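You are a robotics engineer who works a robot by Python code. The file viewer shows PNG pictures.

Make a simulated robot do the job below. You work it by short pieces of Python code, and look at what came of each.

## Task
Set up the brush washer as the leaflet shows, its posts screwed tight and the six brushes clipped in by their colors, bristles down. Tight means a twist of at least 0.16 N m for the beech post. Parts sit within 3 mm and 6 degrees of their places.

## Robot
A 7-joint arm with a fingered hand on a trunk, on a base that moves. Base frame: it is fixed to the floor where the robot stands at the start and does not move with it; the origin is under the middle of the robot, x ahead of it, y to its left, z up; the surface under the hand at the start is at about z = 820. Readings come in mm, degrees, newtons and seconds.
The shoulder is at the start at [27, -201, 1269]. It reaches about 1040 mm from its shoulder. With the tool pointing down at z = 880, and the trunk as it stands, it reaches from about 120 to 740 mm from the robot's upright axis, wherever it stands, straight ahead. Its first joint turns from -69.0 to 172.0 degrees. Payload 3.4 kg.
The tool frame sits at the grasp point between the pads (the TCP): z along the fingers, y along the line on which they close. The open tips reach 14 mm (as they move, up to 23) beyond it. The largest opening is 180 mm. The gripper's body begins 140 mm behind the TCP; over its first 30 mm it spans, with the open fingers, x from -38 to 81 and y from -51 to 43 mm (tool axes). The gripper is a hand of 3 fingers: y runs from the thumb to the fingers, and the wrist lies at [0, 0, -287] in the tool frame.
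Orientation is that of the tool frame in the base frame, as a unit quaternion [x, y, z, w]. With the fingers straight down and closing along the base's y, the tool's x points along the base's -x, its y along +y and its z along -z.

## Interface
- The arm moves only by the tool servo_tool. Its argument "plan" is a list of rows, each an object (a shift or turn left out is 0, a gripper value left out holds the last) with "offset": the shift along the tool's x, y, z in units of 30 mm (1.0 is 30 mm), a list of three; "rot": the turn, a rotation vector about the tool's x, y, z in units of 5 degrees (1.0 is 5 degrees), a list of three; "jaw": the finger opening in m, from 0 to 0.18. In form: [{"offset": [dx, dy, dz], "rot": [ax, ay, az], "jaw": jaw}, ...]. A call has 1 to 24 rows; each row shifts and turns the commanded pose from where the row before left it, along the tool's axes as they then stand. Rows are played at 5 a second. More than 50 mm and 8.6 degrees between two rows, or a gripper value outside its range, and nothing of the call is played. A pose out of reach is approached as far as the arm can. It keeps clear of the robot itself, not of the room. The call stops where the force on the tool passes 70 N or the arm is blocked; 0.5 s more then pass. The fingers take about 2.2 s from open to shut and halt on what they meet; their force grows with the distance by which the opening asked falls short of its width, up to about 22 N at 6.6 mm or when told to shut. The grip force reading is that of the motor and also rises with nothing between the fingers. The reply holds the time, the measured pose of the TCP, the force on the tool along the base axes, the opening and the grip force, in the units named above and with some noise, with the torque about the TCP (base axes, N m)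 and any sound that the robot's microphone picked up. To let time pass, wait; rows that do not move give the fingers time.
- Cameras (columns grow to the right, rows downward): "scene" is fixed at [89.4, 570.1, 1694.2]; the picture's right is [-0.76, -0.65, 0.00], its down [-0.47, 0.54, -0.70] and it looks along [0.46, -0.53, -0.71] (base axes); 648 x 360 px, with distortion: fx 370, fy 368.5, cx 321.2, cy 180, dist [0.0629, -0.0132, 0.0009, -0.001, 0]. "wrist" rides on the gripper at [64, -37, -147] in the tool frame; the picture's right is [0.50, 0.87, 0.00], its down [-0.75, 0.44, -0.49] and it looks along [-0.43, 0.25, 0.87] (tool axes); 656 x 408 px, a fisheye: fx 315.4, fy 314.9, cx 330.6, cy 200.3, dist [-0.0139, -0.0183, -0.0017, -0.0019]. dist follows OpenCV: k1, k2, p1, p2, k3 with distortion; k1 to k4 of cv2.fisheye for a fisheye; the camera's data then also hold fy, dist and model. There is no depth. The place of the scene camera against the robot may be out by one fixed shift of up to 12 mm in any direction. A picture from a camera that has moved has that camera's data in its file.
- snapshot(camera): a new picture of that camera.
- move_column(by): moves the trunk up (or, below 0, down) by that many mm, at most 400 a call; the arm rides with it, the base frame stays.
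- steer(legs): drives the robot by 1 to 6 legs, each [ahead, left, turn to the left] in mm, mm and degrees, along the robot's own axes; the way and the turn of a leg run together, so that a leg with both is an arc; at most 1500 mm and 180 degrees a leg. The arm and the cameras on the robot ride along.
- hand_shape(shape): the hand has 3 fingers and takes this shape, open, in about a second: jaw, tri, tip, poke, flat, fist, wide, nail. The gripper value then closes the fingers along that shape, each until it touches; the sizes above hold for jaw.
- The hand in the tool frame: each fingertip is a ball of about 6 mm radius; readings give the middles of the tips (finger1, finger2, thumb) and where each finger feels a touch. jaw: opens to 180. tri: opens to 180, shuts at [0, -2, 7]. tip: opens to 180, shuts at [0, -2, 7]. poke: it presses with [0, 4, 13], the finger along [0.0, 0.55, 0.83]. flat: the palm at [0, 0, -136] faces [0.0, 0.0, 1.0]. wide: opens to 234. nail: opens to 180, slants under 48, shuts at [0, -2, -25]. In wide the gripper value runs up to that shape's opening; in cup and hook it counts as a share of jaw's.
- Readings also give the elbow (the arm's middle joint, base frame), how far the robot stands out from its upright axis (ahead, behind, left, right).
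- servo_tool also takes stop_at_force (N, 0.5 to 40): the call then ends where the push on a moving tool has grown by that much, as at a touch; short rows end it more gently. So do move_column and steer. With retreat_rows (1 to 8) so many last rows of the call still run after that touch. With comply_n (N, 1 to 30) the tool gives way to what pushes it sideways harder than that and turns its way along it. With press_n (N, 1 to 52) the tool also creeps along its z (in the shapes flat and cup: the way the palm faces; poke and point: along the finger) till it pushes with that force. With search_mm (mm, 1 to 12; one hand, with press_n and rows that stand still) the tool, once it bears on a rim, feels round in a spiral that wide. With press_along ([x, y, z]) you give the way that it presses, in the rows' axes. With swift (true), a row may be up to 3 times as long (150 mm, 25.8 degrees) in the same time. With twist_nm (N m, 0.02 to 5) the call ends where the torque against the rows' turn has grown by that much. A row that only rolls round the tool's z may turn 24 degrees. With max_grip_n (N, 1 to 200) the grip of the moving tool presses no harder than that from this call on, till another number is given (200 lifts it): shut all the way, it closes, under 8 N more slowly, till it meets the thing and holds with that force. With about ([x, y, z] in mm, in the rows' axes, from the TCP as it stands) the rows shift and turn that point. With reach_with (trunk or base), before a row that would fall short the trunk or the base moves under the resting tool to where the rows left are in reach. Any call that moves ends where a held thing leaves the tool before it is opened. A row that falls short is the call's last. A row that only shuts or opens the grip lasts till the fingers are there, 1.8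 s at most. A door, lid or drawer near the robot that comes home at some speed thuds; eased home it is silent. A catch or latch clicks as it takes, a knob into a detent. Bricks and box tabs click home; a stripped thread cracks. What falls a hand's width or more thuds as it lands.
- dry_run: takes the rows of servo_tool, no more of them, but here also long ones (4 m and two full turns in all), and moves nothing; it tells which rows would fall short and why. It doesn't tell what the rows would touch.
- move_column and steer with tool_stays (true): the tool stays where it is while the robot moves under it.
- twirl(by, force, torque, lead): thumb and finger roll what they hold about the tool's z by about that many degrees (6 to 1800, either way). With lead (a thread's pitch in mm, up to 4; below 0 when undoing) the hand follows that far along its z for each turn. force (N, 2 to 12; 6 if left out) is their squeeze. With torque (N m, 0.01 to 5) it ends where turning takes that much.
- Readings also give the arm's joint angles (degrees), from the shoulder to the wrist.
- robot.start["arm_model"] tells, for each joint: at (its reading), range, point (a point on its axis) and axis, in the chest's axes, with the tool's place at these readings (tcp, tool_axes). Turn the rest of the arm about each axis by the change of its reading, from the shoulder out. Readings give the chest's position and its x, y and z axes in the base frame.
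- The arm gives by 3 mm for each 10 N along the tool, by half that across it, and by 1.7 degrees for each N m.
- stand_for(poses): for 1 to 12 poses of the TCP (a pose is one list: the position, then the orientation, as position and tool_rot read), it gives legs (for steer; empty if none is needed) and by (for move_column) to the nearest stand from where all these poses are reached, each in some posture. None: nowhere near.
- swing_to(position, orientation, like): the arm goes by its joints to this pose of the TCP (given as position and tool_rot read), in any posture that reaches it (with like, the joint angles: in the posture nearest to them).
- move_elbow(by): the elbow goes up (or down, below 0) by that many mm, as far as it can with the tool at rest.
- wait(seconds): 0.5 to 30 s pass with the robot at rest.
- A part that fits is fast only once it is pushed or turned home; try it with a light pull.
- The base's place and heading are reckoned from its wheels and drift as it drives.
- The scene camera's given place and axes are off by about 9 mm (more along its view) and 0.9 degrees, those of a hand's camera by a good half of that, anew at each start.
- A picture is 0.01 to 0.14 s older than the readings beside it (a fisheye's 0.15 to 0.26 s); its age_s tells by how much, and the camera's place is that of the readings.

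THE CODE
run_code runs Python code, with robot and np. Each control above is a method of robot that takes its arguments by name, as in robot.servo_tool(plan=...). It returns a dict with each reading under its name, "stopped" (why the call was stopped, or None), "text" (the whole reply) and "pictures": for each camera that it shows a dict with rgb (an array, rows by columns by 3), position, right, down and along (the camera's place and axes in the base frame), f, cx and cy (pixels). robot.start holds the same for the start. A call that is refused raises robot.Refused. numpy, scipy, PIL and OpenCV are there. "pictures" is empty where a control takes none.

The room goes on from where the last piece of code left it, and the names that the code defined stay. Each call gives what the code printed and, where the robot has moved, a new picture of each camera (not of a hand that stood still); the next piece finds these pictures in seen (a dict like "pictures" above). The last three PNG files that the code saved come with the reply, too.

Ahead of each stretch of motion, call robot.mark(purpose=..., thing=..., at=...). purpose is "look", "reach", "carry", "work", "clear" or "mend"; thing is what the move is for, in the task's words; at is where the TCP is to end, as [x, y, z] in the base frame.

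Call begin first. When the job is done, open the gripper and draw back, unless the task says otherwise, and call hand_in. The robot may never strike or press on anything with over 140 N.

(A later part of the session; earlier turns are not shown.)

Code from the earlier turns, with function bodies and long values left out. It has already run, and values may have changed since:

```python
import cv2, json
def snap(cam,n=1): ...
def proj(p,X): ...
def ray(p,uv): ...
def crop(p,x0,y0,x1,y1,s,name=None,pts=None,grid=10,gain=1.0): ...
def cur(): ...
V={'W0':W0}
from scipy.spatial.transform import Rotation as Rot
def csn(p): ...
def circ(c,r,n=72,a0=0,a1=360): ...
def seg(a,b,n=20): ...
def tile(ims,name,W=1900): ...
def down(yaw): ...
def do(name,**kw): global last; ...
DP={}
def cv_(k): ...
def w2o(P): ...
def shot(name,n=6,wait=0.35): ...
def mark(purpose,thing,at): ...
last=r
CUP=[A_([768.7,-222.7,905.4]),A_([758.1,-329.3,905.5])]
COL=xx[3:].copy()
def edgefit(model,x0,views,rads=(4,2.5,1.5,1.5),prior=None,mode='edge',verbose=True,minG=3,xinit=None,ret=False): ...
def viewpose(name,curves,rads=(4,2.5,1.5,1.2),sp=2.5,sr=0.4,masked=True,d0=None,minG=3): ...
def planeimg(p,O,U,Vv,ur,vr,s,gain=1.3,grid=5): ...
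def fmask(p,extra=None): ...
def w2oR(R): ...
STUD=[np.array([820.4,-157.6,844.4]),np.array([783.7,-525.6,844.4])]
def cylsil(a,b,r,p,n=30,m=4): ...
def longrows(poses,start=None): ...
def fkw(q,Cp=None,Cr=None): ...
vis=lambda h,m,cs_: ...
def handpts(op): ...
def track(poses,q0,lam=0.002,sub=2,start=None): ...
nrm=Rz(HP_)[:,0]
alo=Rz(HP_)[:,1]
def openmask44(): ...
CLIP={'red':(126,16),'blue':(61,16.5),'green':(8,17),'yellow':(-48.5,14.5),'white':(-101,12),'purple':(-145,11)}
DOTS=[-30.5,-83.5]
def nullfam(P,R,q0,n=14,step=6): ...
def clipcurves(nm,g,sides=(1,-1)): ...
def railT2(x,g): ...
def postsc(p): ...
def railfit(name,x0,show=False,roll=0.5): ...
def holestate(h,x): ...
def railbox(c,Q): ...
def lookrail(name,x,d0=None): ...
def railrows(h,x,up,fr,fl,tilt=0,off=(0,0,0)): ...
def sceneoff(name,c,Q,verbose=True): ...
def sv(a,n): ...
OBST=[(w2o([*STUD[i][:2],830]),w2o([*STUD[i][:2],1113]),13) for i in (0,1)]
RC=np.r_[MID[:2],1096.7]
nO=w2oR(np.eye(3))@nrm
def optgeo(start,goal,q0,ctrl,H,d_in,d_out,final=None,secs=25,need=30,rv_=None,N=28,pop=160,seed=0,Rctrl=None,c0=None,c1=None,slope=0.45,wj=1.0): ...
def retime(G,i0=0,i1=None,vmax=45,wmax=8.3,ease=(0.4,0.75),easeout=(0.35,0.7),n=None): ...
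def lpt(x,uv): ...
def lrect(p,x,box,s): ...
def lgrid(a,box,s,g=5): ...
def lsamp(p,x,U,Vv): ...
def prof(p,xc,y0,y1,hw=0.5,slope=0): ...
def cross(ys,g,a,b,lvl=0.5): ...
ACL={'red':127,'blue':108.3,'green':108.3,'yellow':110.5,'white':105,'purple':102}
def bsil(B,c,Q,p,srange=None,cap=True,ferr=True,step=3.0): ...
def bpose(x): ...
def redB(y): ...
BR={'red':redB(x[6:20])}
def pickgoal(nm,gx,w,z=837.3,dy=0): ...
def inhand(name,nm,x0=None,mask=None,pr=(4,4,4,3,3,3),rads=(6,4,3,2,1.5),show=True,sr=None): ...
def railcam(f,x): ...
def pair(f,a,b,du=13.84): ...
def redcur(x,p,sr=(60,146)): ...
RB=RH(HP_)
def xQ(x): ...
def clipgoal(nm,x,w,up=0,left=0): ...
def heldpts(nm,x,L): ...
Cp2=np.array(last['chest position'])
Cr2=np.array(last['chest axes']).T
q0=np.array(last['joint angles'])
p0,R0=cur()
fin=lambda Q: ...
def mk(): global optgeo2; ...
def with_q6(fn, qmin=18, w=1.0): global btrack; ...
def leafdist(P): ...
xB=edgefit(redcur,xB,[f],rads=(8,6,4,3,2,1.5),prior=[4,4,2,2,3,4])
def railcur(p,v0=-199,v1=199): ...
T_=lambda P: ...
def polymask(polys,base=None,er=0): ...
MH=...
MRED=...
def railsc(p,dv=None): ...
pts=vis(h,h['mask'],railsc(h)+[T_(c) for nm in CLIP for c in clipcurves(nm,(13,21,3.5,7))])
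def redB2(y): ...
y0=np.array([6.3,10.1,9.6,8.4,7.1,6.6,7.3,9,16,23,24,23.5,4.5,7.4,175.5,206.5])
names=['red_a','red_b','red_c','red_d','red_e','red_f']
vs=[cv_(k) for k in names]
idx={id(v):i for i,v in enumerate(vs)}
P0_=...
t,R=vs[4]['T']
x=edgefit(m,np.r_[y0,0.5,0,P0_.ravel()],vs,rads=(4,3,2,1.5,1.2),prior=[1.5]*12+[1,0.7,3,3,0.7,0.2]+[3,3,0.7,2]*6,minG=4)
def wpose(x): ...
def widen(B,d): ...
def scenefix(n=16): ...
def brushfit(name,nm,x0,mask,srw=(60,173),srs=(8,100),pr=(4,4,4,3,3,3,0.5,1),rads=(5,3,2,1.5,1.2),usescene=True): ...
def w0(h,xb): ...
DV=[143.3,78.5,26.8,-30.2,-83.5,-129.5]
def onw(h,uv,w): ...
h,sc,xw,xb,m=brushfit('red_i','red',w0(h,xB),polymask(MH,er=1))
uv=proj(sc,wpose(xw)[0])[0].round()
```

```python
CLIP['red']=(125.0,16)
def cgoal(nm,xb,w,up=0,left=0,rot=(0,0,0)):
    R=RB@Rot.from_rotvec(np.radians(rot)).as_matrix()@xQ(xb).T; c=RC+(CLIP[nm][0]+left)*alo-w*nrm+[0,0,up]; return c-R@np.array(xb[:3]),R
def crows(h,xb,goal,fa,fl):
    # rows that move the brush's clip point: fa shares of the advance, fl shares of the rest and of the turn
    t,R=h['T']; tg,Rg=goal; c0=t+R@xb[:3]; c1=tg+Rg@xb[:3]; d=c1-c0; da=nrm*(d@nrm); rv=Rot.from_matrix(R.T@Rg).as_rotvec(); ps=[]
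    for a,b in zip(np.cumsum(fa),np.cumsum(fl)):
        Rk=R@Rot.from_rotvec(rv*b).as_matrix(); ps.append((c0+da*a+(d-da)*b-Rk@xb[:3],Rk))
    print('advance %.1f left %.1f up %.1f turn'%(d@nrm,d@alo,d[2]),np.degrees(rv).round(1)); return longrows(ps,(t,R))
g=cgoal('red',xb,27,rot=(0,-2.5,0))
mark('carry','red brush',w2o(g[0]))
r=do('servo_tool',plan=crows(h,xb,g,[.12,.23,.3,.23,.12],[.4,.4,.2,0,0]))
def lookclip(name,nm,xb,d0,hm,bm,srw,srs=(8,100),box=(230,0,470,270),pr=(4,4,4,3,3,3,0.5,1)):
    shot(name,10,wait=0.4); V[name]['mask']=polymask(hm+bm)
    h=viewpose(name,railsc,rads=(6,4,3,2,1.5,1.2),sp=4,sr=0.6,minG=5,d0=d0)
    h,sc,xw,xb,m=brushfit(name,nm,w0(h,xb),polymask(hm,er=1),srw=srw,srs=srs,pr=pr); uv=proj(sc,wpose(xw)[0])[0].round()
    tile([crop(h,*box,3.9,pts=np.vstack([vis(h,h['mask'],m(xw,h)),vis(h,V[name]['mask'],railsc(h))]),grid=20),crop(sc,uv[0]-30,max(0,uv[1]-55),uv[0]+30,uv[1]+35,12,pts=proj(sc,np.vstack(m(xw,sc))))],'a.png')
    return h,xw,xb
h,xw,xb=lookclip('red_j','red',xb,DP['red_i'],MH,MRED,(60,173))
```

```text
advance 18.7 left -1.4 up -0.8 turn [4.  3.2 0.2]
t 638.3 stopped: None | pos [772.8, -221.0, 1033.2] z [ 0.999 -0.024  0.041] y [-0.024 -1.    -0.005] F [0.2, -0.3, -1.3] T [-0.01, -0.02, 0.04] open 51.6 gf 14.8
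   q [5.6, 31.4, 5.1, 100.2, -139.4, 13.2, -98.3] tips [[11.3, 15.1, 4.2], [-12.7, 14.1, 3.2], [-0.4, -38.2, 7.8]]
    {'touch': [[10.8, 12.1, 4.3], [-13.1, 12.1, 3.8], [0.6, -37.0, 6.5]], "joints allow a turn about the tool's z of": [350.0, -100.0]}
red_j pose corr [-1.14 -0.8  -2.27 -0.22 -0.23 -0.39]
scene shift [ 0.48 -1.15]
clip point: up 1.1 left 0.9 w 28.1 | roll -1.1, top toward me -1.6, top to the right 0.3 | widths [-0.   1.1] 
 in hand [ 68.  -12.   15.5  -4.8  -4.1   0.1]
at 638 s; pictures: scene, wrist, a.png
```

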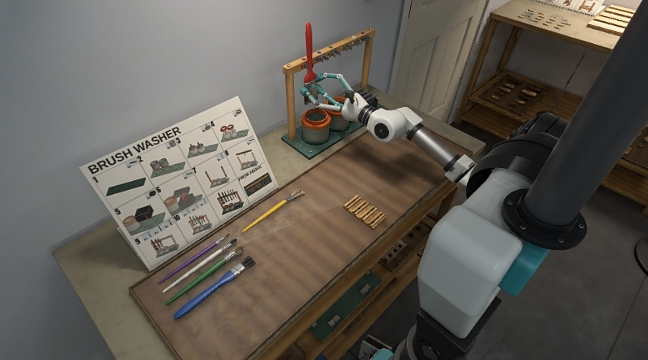

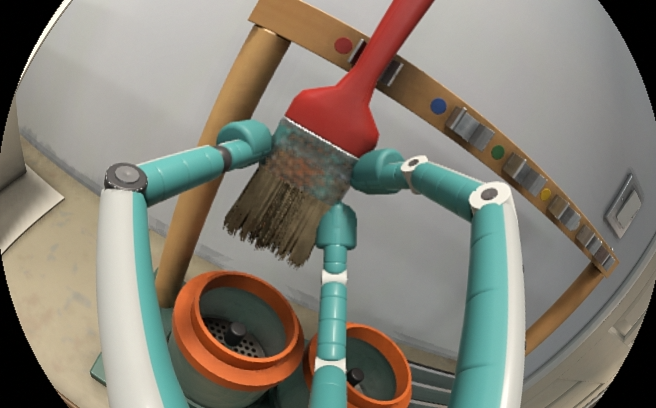

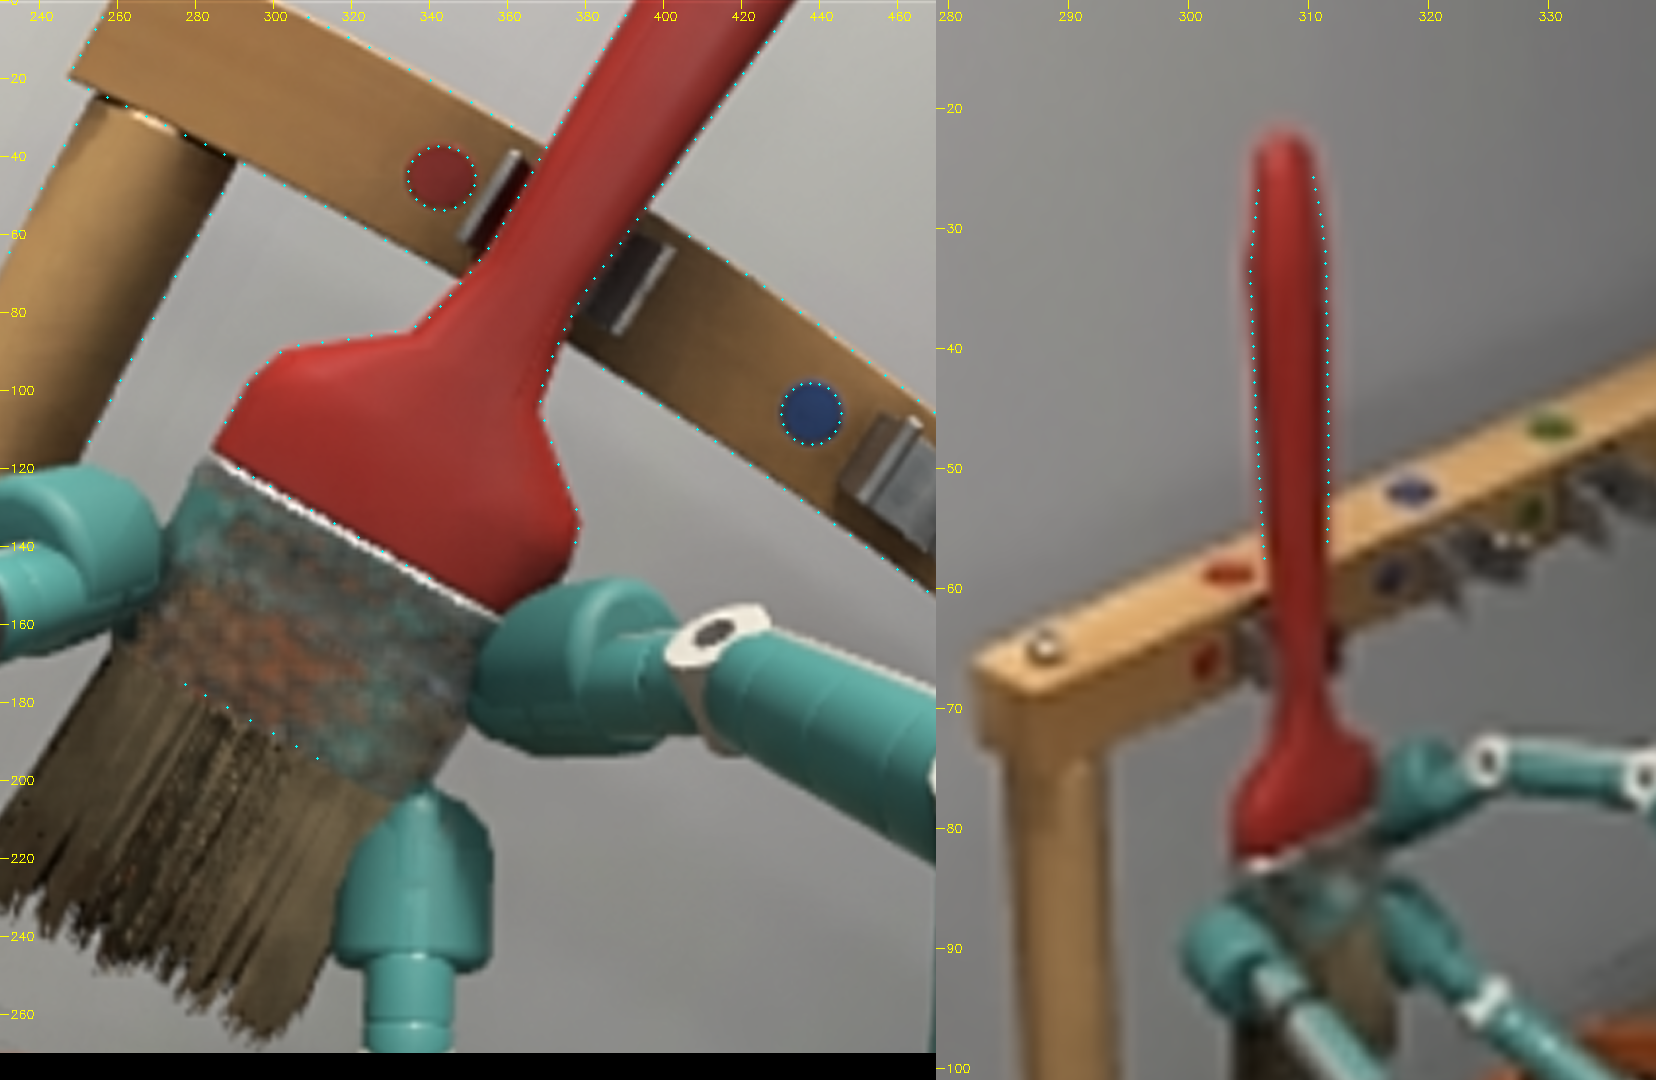

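```python
g=cgoal('red',xb,16.8,rot=(0,-1.6,0),up=0.2)
mark('work','red brush',w2o(g[0]))
r=do('servo_tool',plan=crows(h,xb,g,np.array([2.5,3,2.3,1.5,1,1])/11.3,[.6,.4,0,0,0,0])+[{}]*3,stop_at_force=5); print(r['text'][-400:])
h,xw,xb=lookclip('red_k','red',xb,DP['red_j'],MH,MRED,(60,173))
```

```text
advance 11.3 left -0.9 up -0.9 turn [ 1.1  0.  -0.2]
t 640.2 stopped: stopped in row 7: the force on the tool changed by as much as was asked; the commanded pose now lies on the row's line, as far along as the tool got | pos [782.9, -223.4, 1031.0] z [0.999 0.001 0.042] y [ 0.001 -1.    -0.001] F [-1.6, -0.1, -2.5] T [-0.01, -0.03, -0.03] open 51.5 gf 14.8
   q [7.2, 34.9, 1.6, 97.5, -137.0, 10.5, -97.5] tips [[11.3, 15.1, 4.2], [-12.7, 14.1, 3.2], [-0.4, -38.2, 7.8]]
    {'touch': [[11.5, 12.8, 4.3], [-13.0, 12.1, 3.6], [-0.4, -37.4, 6.7]], "joints allow a turn about the tool's z of": [350.0, -110.0], 'heard': 'snap', 'stopped in row 7': "the force on the tool changed by as much as was asked; the commanded pose now lies on the row's line, as far along as the tool got"}
down, up): [-375.0, 167.0]
robot x, y, heading: [82.4, 173.3, -4.6]
stands out: [740.0, 282.0, 252.0, 503.0]
chest position: [93.2, 166.5, 1268.2]
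chest axes: [[0.9966, -0.0777, -0.0258], [0.0779, 0.997, 0.0053], [0.0254, -0.0073, 0.9997]]
heard: snap
stopped in row 7: the force on the tool changed by as much as was asked; the commanded pose now lies on the row's line, as far along as the tool got
red_k pose corr [ 1.18 -0.08 -2.61 -0.18 -0.38 -0.24]
scene shift [ 0.4  -2.04]
clip point: up -0.6 left 0.1 w 21.7 | roll -1.7, top toward me -0.5, top to the right 0.2 | widths [-0.   1.2] 
 in hand [ 67.9 -12.2  12.3  -6.8  -3.4   0.2]
at 640 s; pictures: scene, wrist, a.png
```

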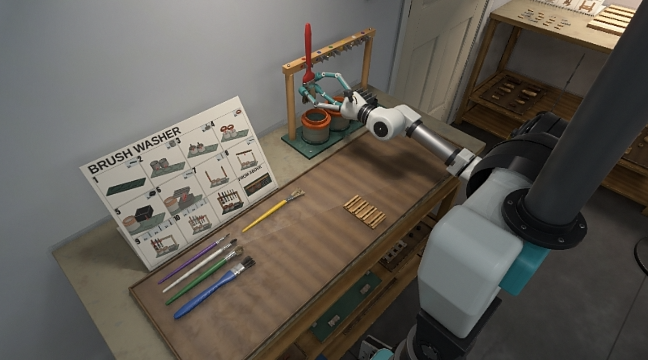

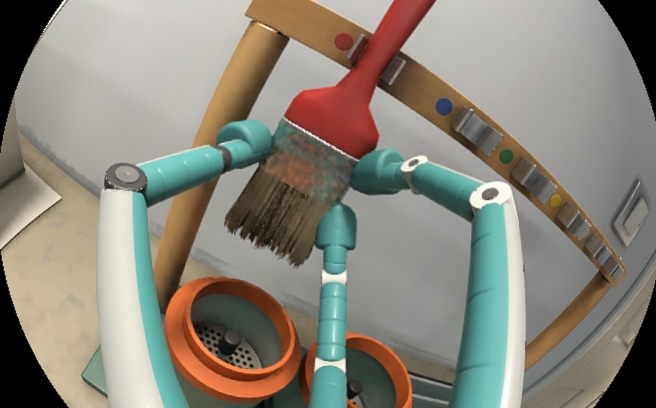

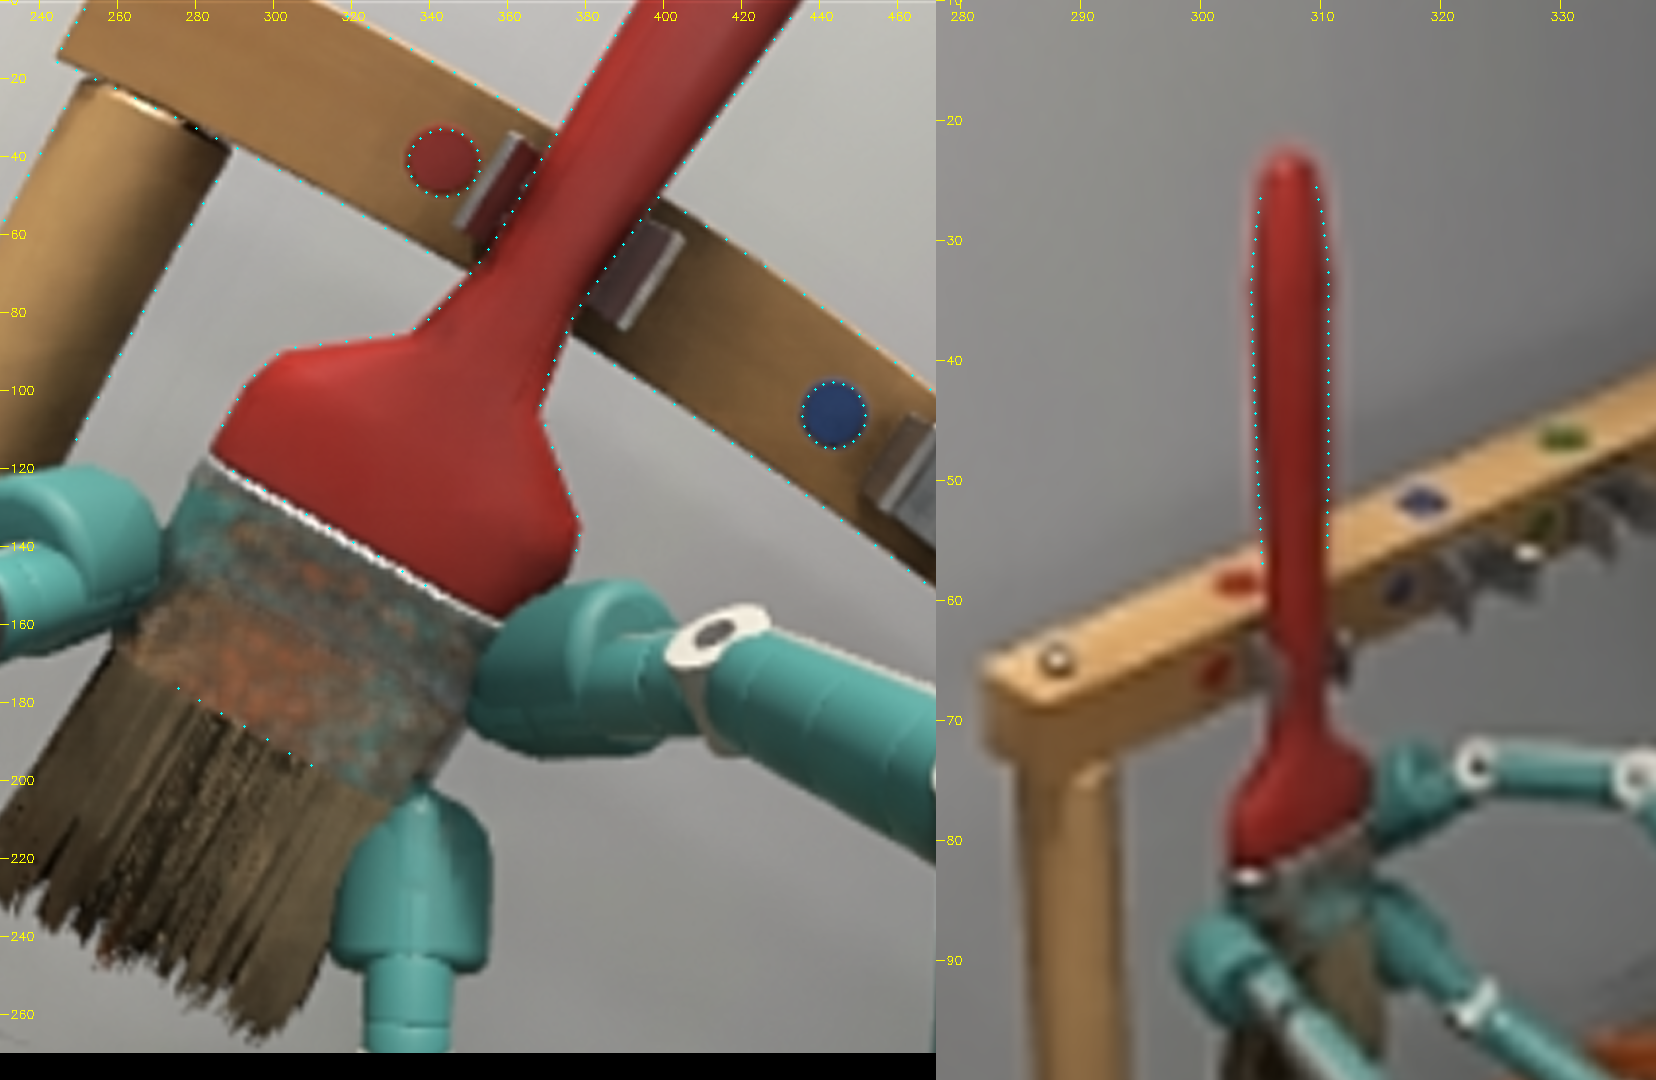

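```python
mark('clear','red brush',cur()[0]-nO*45)
r=do('servo_tool',plan=[{'jaw':0.076,'offset':[0,0.5/30,0]}])
MH76=[[(88,160),(125,156),(200,138),(200,112),(266,108),(266,166),(228,168),(142,203),(142,300),(172,408),(86,408),(80,250)],[(380,112),(440,108),(470,128),(505,162),(540,165),(548,260),(540,408),(455,408),(485,300),(485,212),(440,170),(380,170)],[(304,228),(348,228),(348,282),(345,408),(303,408),(304,280)]]
h,xw,xb2=lookclip('red_s','red',xb,DP['red_k'],MH76,MRED,(60,173))
```

```text
t 641.9 stopped: None | pos [782.4, -222.4, 1030.5] z [ 0.999 -0.002  0.041] y [-0.001 -1.    -0.004] F [1.1, 0.6, 0.3] T [0.0, -0.04, -0.03] open 76.8 gf 0.0
   q [7.5, 35.1, 1.4, 97.1, -136.8, 10.3, -97.4] tips [[39.3, 23.0, 7.7], [-37.9, 22.5, 7.4], [-0.6, -44.4, 7.2]]
    {"joints allow a turn about the tool's z of": [350.0, -110.0]}
red_s pose corr [ 1.32 -2.23 -1.68 -0.15 -0.29 -0.19]
scene shift [ 0.51 -1.48]
clip point: up -0.0 left -0.1 w 21.3 | roll 0.3, top toward me -2.1, top to the right 0.0 | widths [-0.   1.8] 
 in hand [ 68.5 -13.1  11.1  -4.8  -4.8  -0. ]
at 642 s; pictures: scene, wrist, a.png
```

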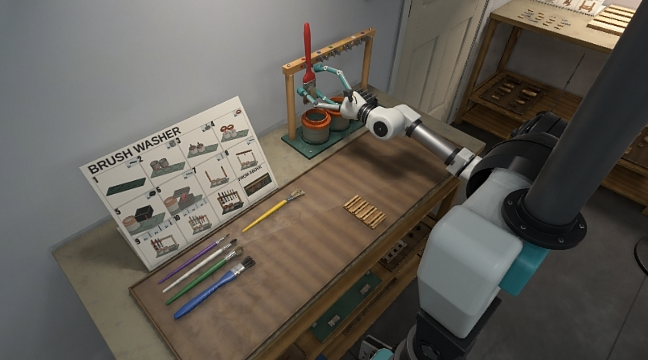

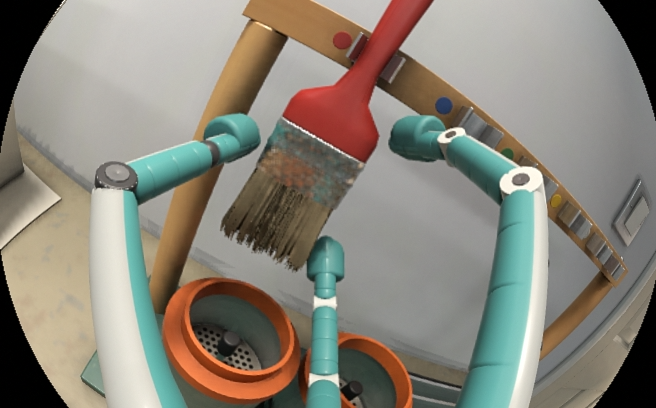

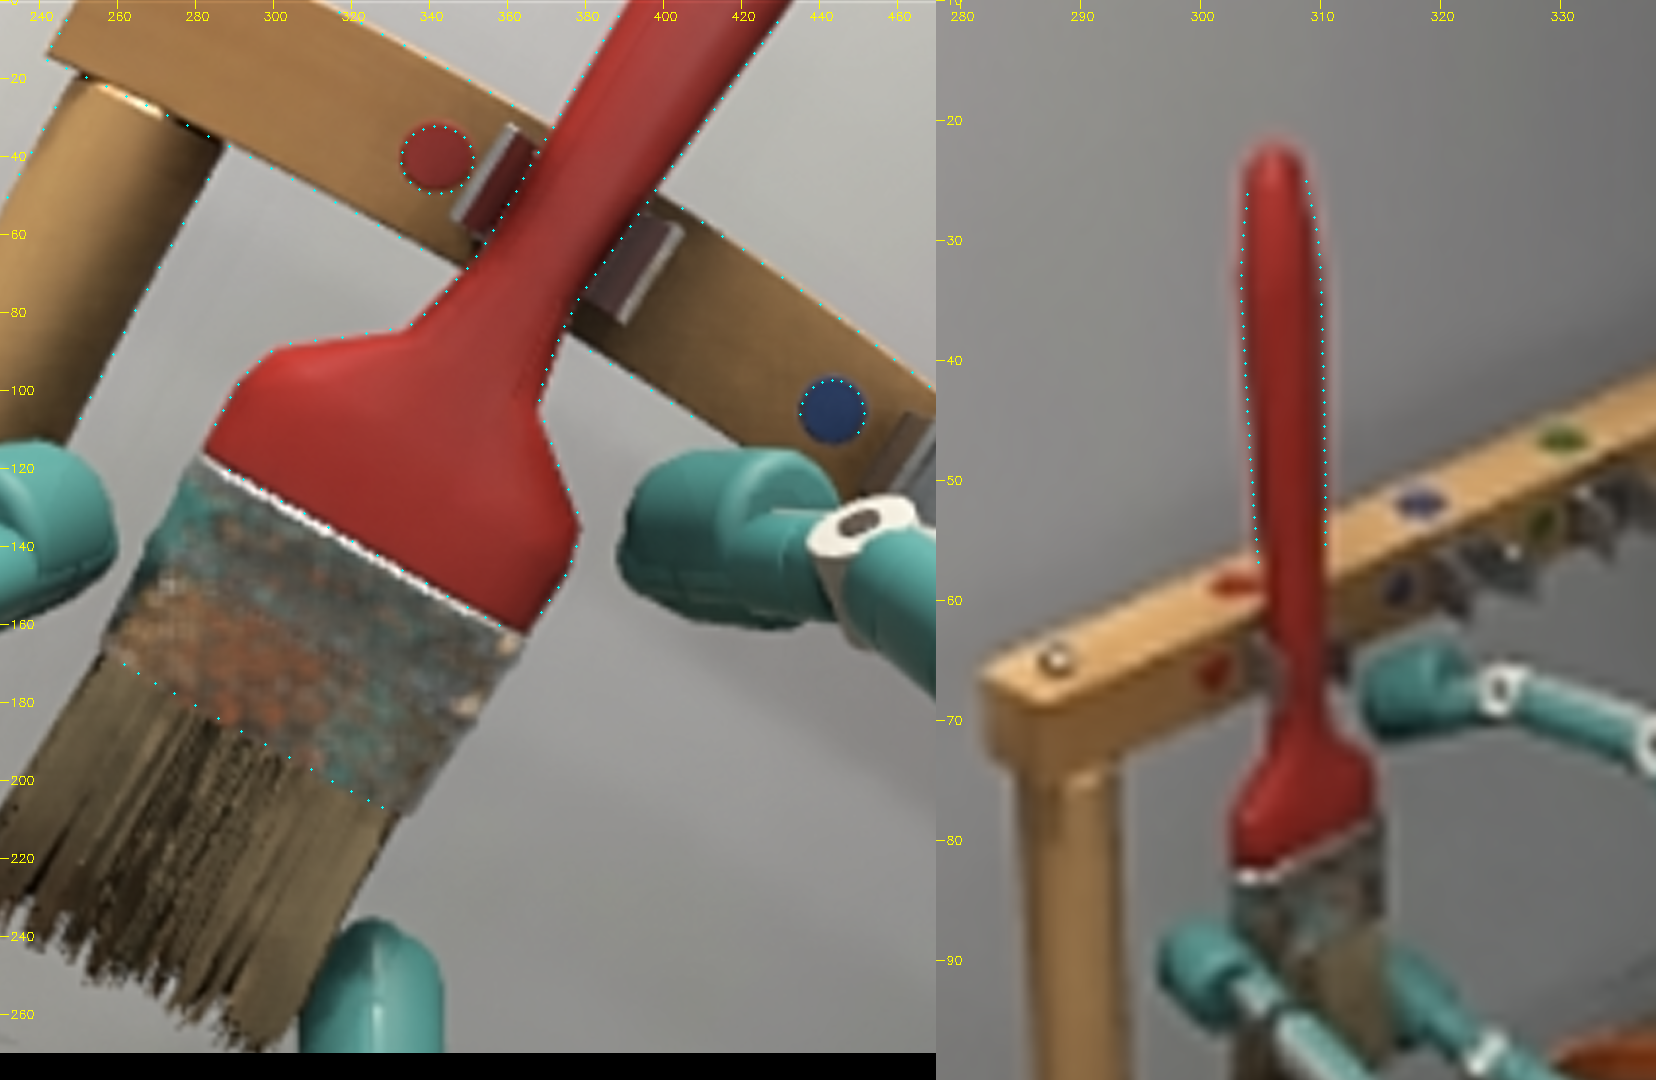

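```python
def addbrush(nm,L,r=10):
    c=RC+CLIP[nm][0]*alo-21*nrm; a=ACL[nm]; OBST.append((w2o(c+[0,0,a]),w2o(c-[0,0,L-a]),r))
OB0=list(OBST)
addbrush('red',257)
for s in (-18,18): c=RC+(125+s)*alo-21*nrm; OBST.append((w2o(c-[0,0,35]),w2o(c-[0,0,130]),8))
def setchest():
    global Cp2,Cr2,q0,p0,R0
    Cp2=np.array(last['chest position']); Cr2=np.array(last['chest axes']).T; q0=np.array(last['joint angles']); p0,R0=cur()
setchest()
Pg=w2o([570.8,403.7,862]); Rg=w2oR(down(265.6))
for q in nullfam(Pg,Rg,[65,-10,-75,50,-119,90,-120],n=5,step=10): print(q.round(0),fkw(q)[2][3].round(0))
H=handpts(70)[::2]; ZLOW=840
ctrl=[p0+(Pg-p0)*s+np.array([-75,0,35])*np.sin(np.pi*s) for s in (.12,.36,.6,.85)]
fin=lambda Q:np.maximum(0,Q[:,5]-100)**2*0.5
G=with_q6(lambda:optgeo((p0,R0),(Pg,Rg),q0,ctrl,H,-R0[:,2]*75,np.array([0,0,55.]),final=fin,secs=45,need=40,slope=0.6),qmin=10)
ps=retime(G); print(len(ps))
Q_,e=track(ps,q0)
for (p,R),q in zip(ps,Q_[1:]): print(p.round(0),R[:,2].round(2),R[:,0].round(2),q.round(0))
print(robot.dry_run(plan=longrows(ps))['text'][:200])
```

```text
[  57.  -18.  -56.   60. -143.  105. -120.] [ 409.   92. 1081.]
[  63.  -16.  -65.   58. -131.  100. -116.] [ 428.   79. 1108.]
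[  69.  -15.  -75.   57. -119.   95. -112.] [ 443.   71. 1137.]
[  75.  -14.  -85.   56. -108.   88. -110.] [ 454.   68. 1168.]
[  81.  -15.  -95.   56.  -97.   82. -109.] [ 461.   70. 1200.]
[  87.  -16. -105.   56.  -86.   76. -109.] [ 464.   75. 1232.]
[  93.  -17. -115.   56.  -74.   70. -110.] [ 463.   84. 1263.]
[  98.  -20. -125.   57.  -62.   64. -112.] [ 458.   97. 1292.]
gens 108 cost 592
len 710 turn 124; clear [ 6. 16. 25. 35. 41. 40. 41. 65. 80. 71. 66. 52. 48. 40. 44. 50. 55. 60.
 66. 65. 61. 56. 51. 45. 39. 29. 17.  4.] arm 114.0 
  end [[62.0, -16.0, -63.0, 59.0, -133.0, 101.0, -117.0], [71.0, -15.0, -78.0, 57.0, -116.0, 93.0, -112.0]] maxstep 6.0 margin 7.0 min|q6| 10.0 err 0.0 elbow [ 425.   81. 1102.]
19
[ 765. -218. 1030.] [1.   0.01 0.03] [-0.03  0.01  1.  ] [   5.   37.    2.   99. -136.   10.  -97.]
[ 742. -196. 1028.] [1.   0.08 0.  ] [-0.01  0.05  1.  ] [   1.   42.    1.  103. -133.   11.  -97.]
[ 725. -161. 1025.] [ 0.98  0.18 -0.06] [0.04 0.12 0.99] [   1.   48.   -3.  107. -131.   13.  -97.]
[ 717. -122. 1019.] [ 0.95  0.27 -0.15] [0.1  0.18 0.98] [   4.   52.   -8.  109. -128.   17.  -98.]
[ 713.  -81. 1010.] [ 0.91  0.34 -0.24] [0.16 0.24 0.96] [   9.   54.  -14.  111. -125.   22.  -99.]
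[ 707.  -41. 1001.] [ 0.86  0.4  -0.32] [0.21 0.3  0.93] [  16.   54.  -20.  111. -123.   29. -101.]
[700.  -1. 992.] [ 0.79  0.45 -0.41] [0.25 0.37 0.89] [  22.   52.  -24.  112. -121.   37. -103.]
[692.  39. 983.] [ 0.72  0.49 -0.49] [0.28 0.44 0.85] [  28.   49.  -29.  112. -120.   45. -105.]
[682.  78. 975.] [ 0.63  0.52 -0.57] [0.3  0.52 0.8 ] [  33.   45.  -33.  110. -119.   54. -107.]
[673. 116. 967.] [ 0.54  0.53 -0.65] [0.3  0.6  0.74] [  39.   41.  -38.  109. -119.   61. -108.]
[662. 155. 958.] [ 0.44  0.53 -0.72] [0.3  0.67 0.68] [  44.   35.  -42.  106. -118.   68. -109.]
[652. 193. 950.] [ 0.35  0.51 -0.79] [0.29 0.74 0.61] [  49.   30.  -46.  102. -118.   75. -110.]
[641. 232. 941.] [ 0.26  0.47 -0.85] [0.26 0.81 0.53] [  53.   23.  -50.   97. -118.   81. -110.]
[630. 270. 931.] [ 0.17  0.4  -0.9 ] [0.24 0.87 0.43] [  57.   16.  -54.   91. -119.   86. -110.]
[617. 308. 920.] [ 0.11  0.31 -0.94] [0.2  0.92 0.33] [  61.    9.  -58.   84. -120.   91. -110.]
[602. 344. 907.] [ 0.06  0.21 -0.98] [0.16 0.96 0.22] [  63.    1.  -62.   77. -122.   94. -110.]
[585. 378. 891.] [ 0.02  0.1  -1.  ] [0.12 0.99 0.1 ] [  65.   -8.  -66.   68. -124.   97. -112.]
[572. 400. 875.] [ 0.    0.02 -1.  ] [0.09 1.   0.02] [  66.  -14.  -69.   60. -125.   98. -113.]
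[569. 406. 862.] [ 0.  0. -1.] [0.07 1.   0.  ] [  66.  -15.  -70.   58. -126.   98. -114.]
every row is in reach
fingertips at the last pose, as now bent (base frame): [[595.0, 442.0, 850.0], [588.0, 365.0, 851.0], [525.0, 409.0, 851.0]]
at 642 s; pictures: scene, wrist
```

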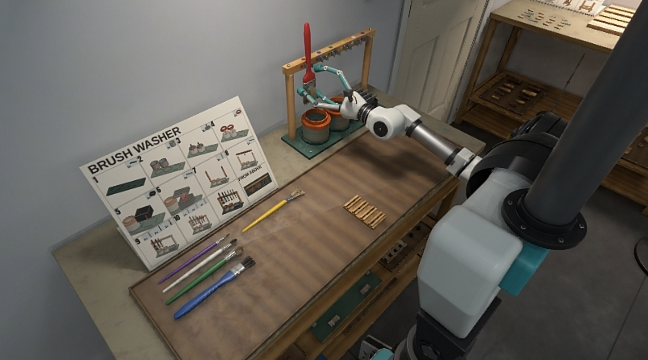

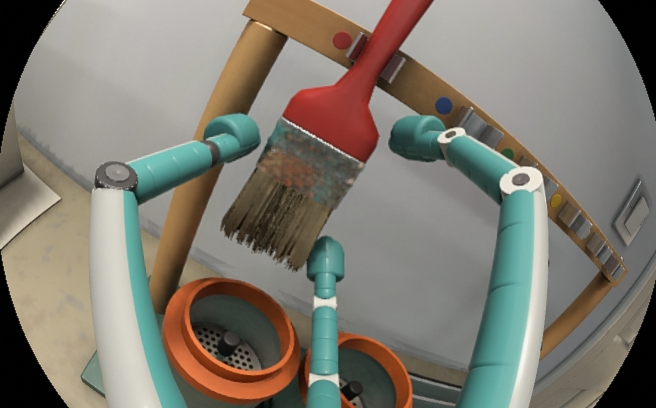

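```python
i1=int(np.argmin(np.abs(G[0][250:,2]-868)))+251; ps=retime(G,0,i1,ease=(0.4,0.7),easeout=(0.3,0.65))
rows=longrows(ps,(p0,R0)); rows[3]['jaw']=0.040
mark('reach','blue brush',ps[-1][0])
r=do('servo_tool',plan=rows)
h=shot('blue_a',12,wait=0.4)
sc=scenefix(); V['blue_a']['sc']=sc
tile([crop(h,120,0,620,400,3.2,grid=20)],'a.png')
sv(planeimg(h,(0,0,833.5),(0,-1,0),(1,0,0),(-505,-245),(530,695),6,grid=10),'b.png'); print(h['position'],h['T'][0])
```

```text
t 646.7 stopped: None | pos [571.8, 404.4, 861.7] z [ 0.004  0.001 -1.   ] y [ 0.997 -0.075  0.004] F [-0.6, -0.1, 0.7] T [0.0, 0.02, -0.01] open 39.1 gf 0.1
   q [65.3, -15.2, -69.3, 58.9, -126.4, 98.1, -113.6] tips [[21.2, 13.6, 6.8], [-23.2, 13.4, 7.3], [-1.0, -26.5, 8.1]]
    {"joints allow a turn about the tool's z of": [300.0, -60.0], 'heard': 'pop'}
scene shift [ 0.5  -1.46]
[ 542.48676127  470.65310744 1010.27129158] [573.25530117 403.16051017 861.95165077]
at 647 s; pictures: scene, wrist, a.png, b.png
```

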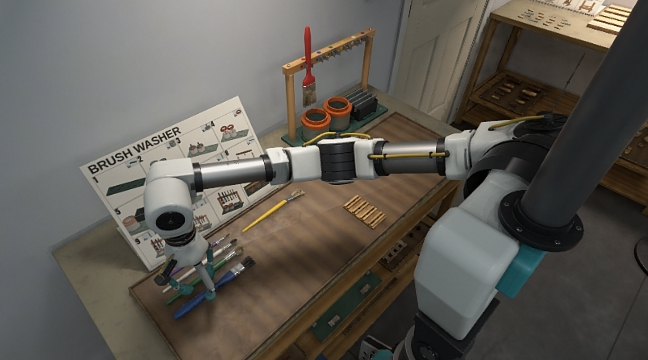

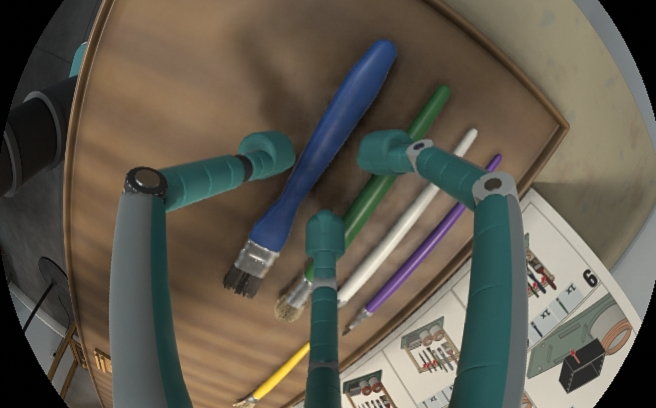

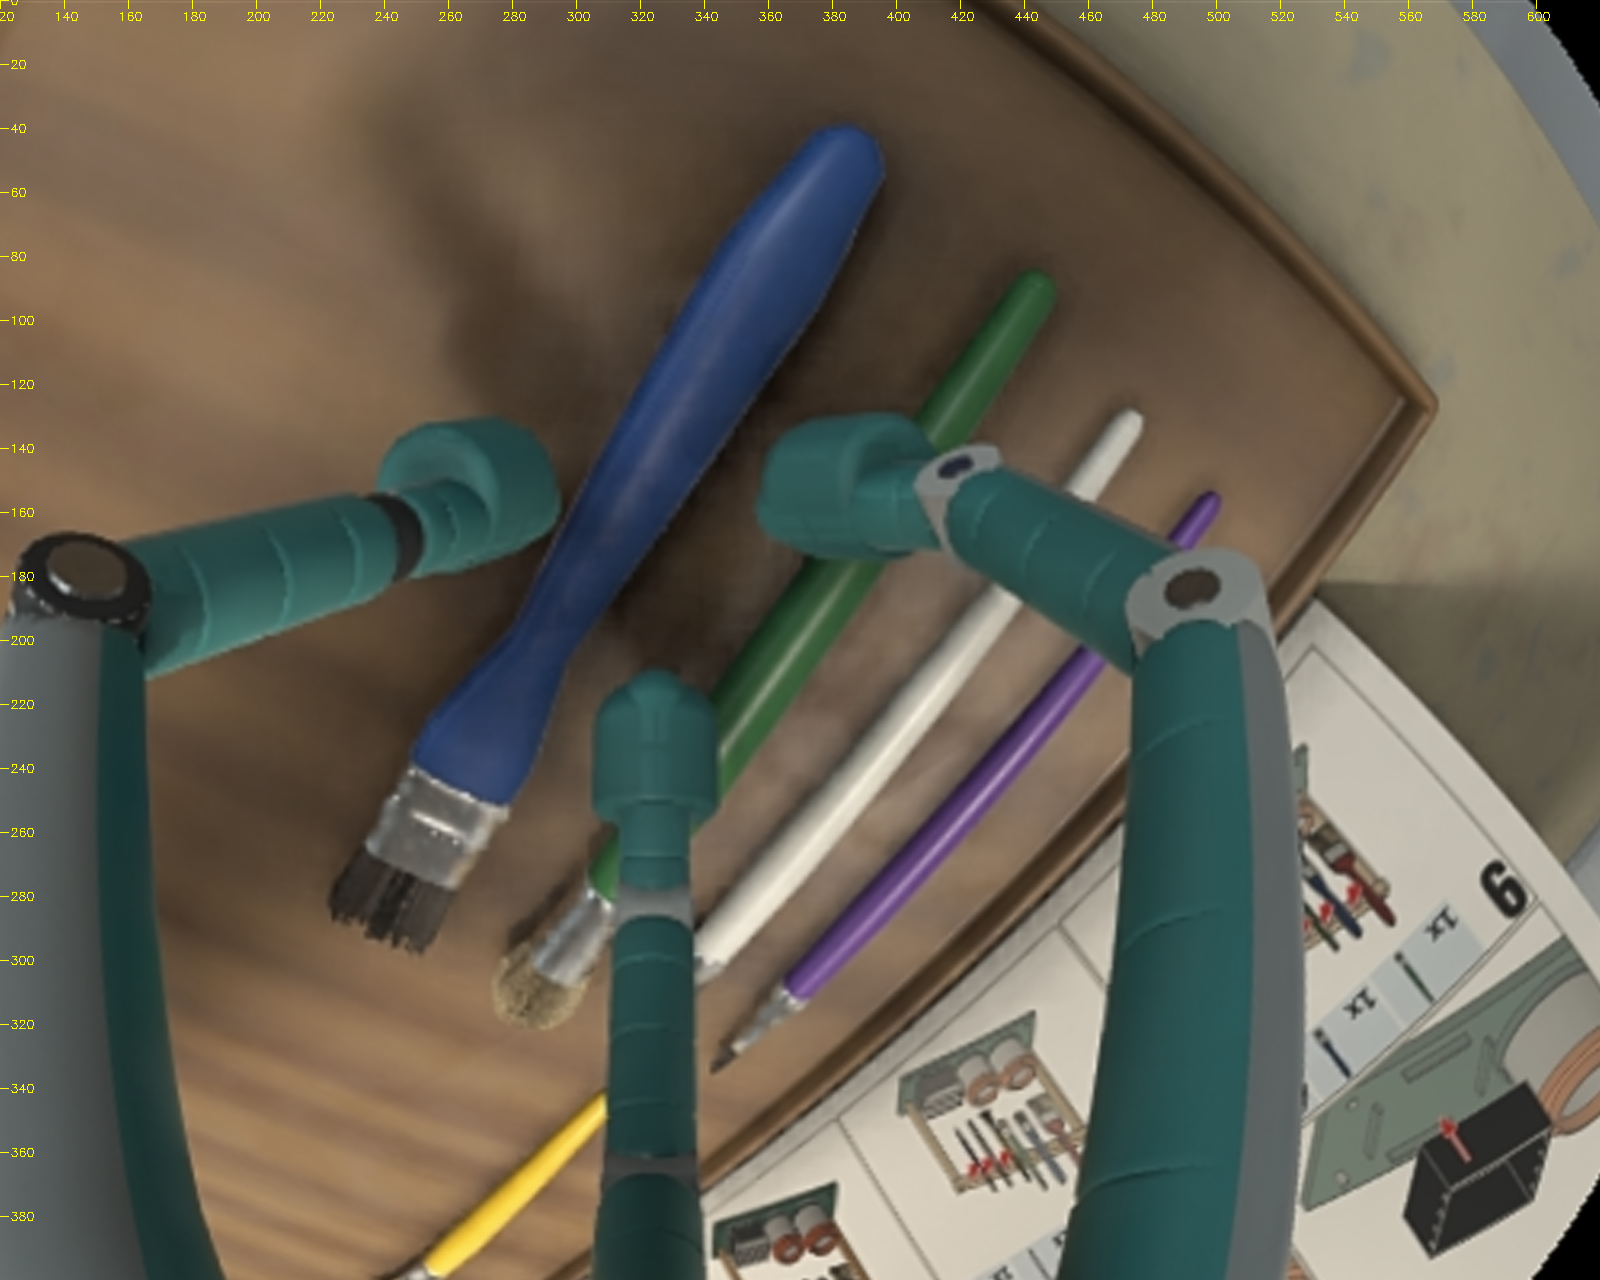

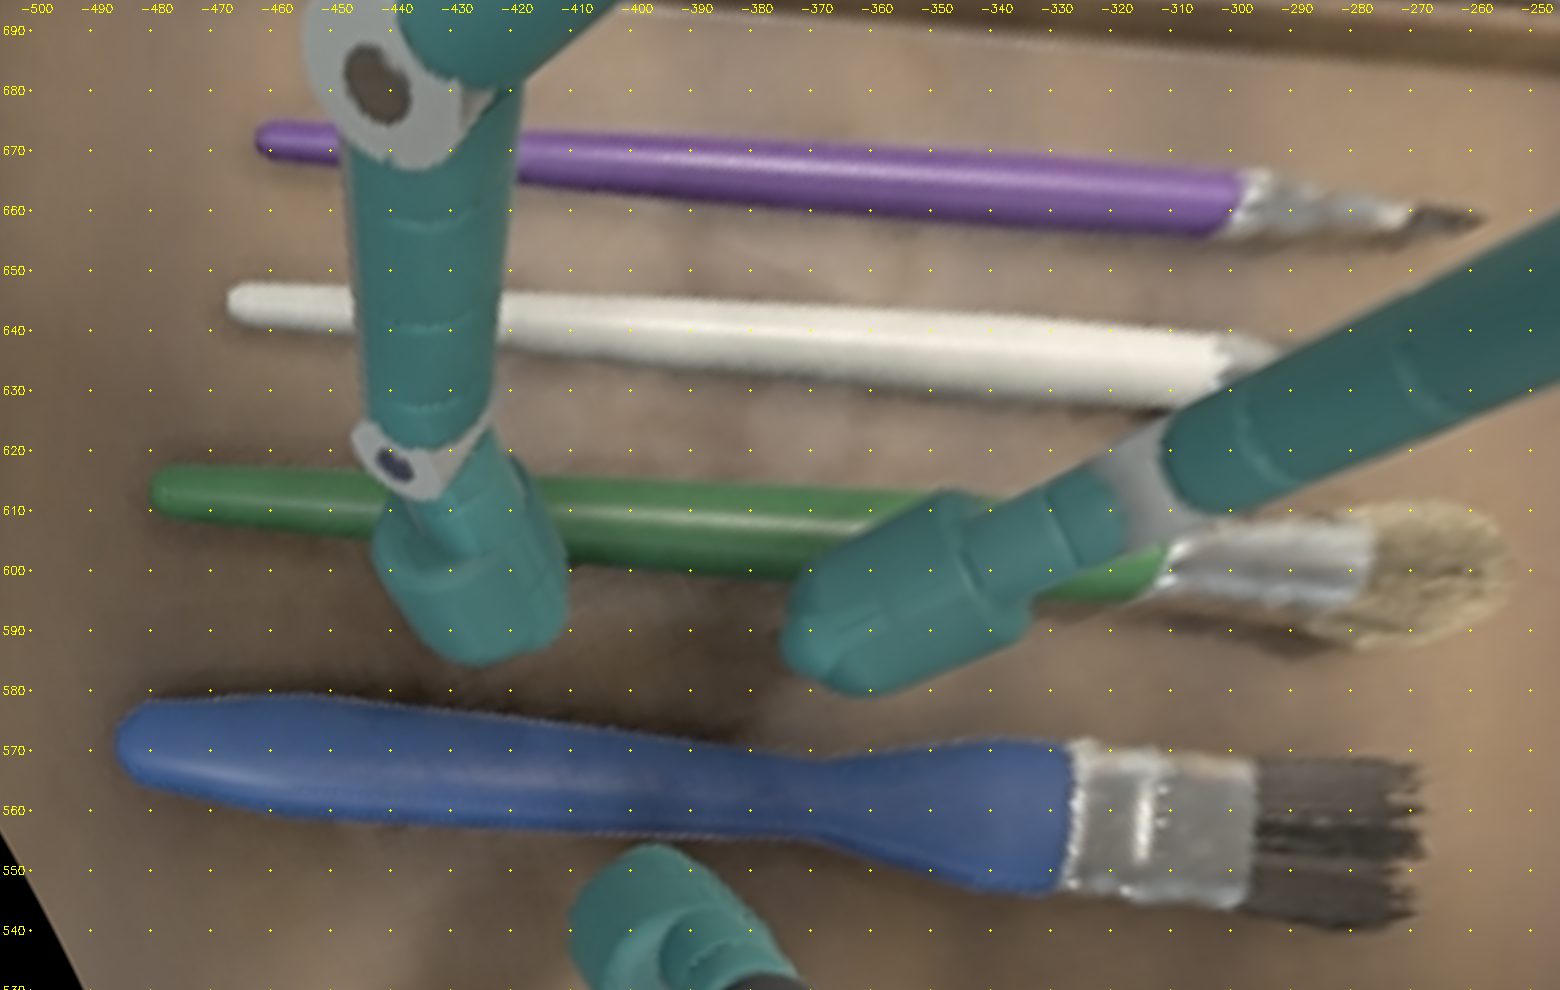

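```python
s0=V['red_s']['sc']; print(last['text'][-300:])
def sfit(sc,nm,x0,sr=(8,173)):
    def m(x,p):
        c,Q=wpose(x); B=widen(BR[nm],1.0); B['c']=B['c']+1.0; return bsil(B,c,Q,p,srange=sr,step=3)
    x=edgefit(m,x0,[sc],rads=(3,2,1.5,1.2),prior=[15,0.7,4,4,4,2],minG=4); return x,m
xa,m=sfit(s0,'red',[0,125,21.3,0,-1,0]); xb_,m=sfit(sc,'red',[-18,125,21.3,0,0,0])
tile([crop(s0,275,15,345,125,12,pts=proj(s0,np.vstack(m(xa,s0)))),crop(sc,275,15,345,125,12,pts=proj(sc,np.vstack(m(xb_,sc))))],'a.png')
```

```text
he tool's z of: [300.0, -60.0]
trunk travel left (down, up): [-375.0, 167.0]
robot x, y, heading: [82.4, 173.3, -4.6]
stands out: [576.0, 281.0, 355.0, 273.0]
chest position: [95.0, 172.1, 1269.4]
chest axes: [[0.9966, -0.0779, -0.0269], [0.0779, 0.997, 0.0002], [0.0268, -0.0023, 0.9996]]
heard: pop
[  1.19 125.02  22.14  -1.88  -2.63  -0.2 ] n 145 med 0.2
[-10.08 125.04  21.66  -2.42  -3.25   1.53] n 146 med 0.2
at 647 s; pictures: a.png
```

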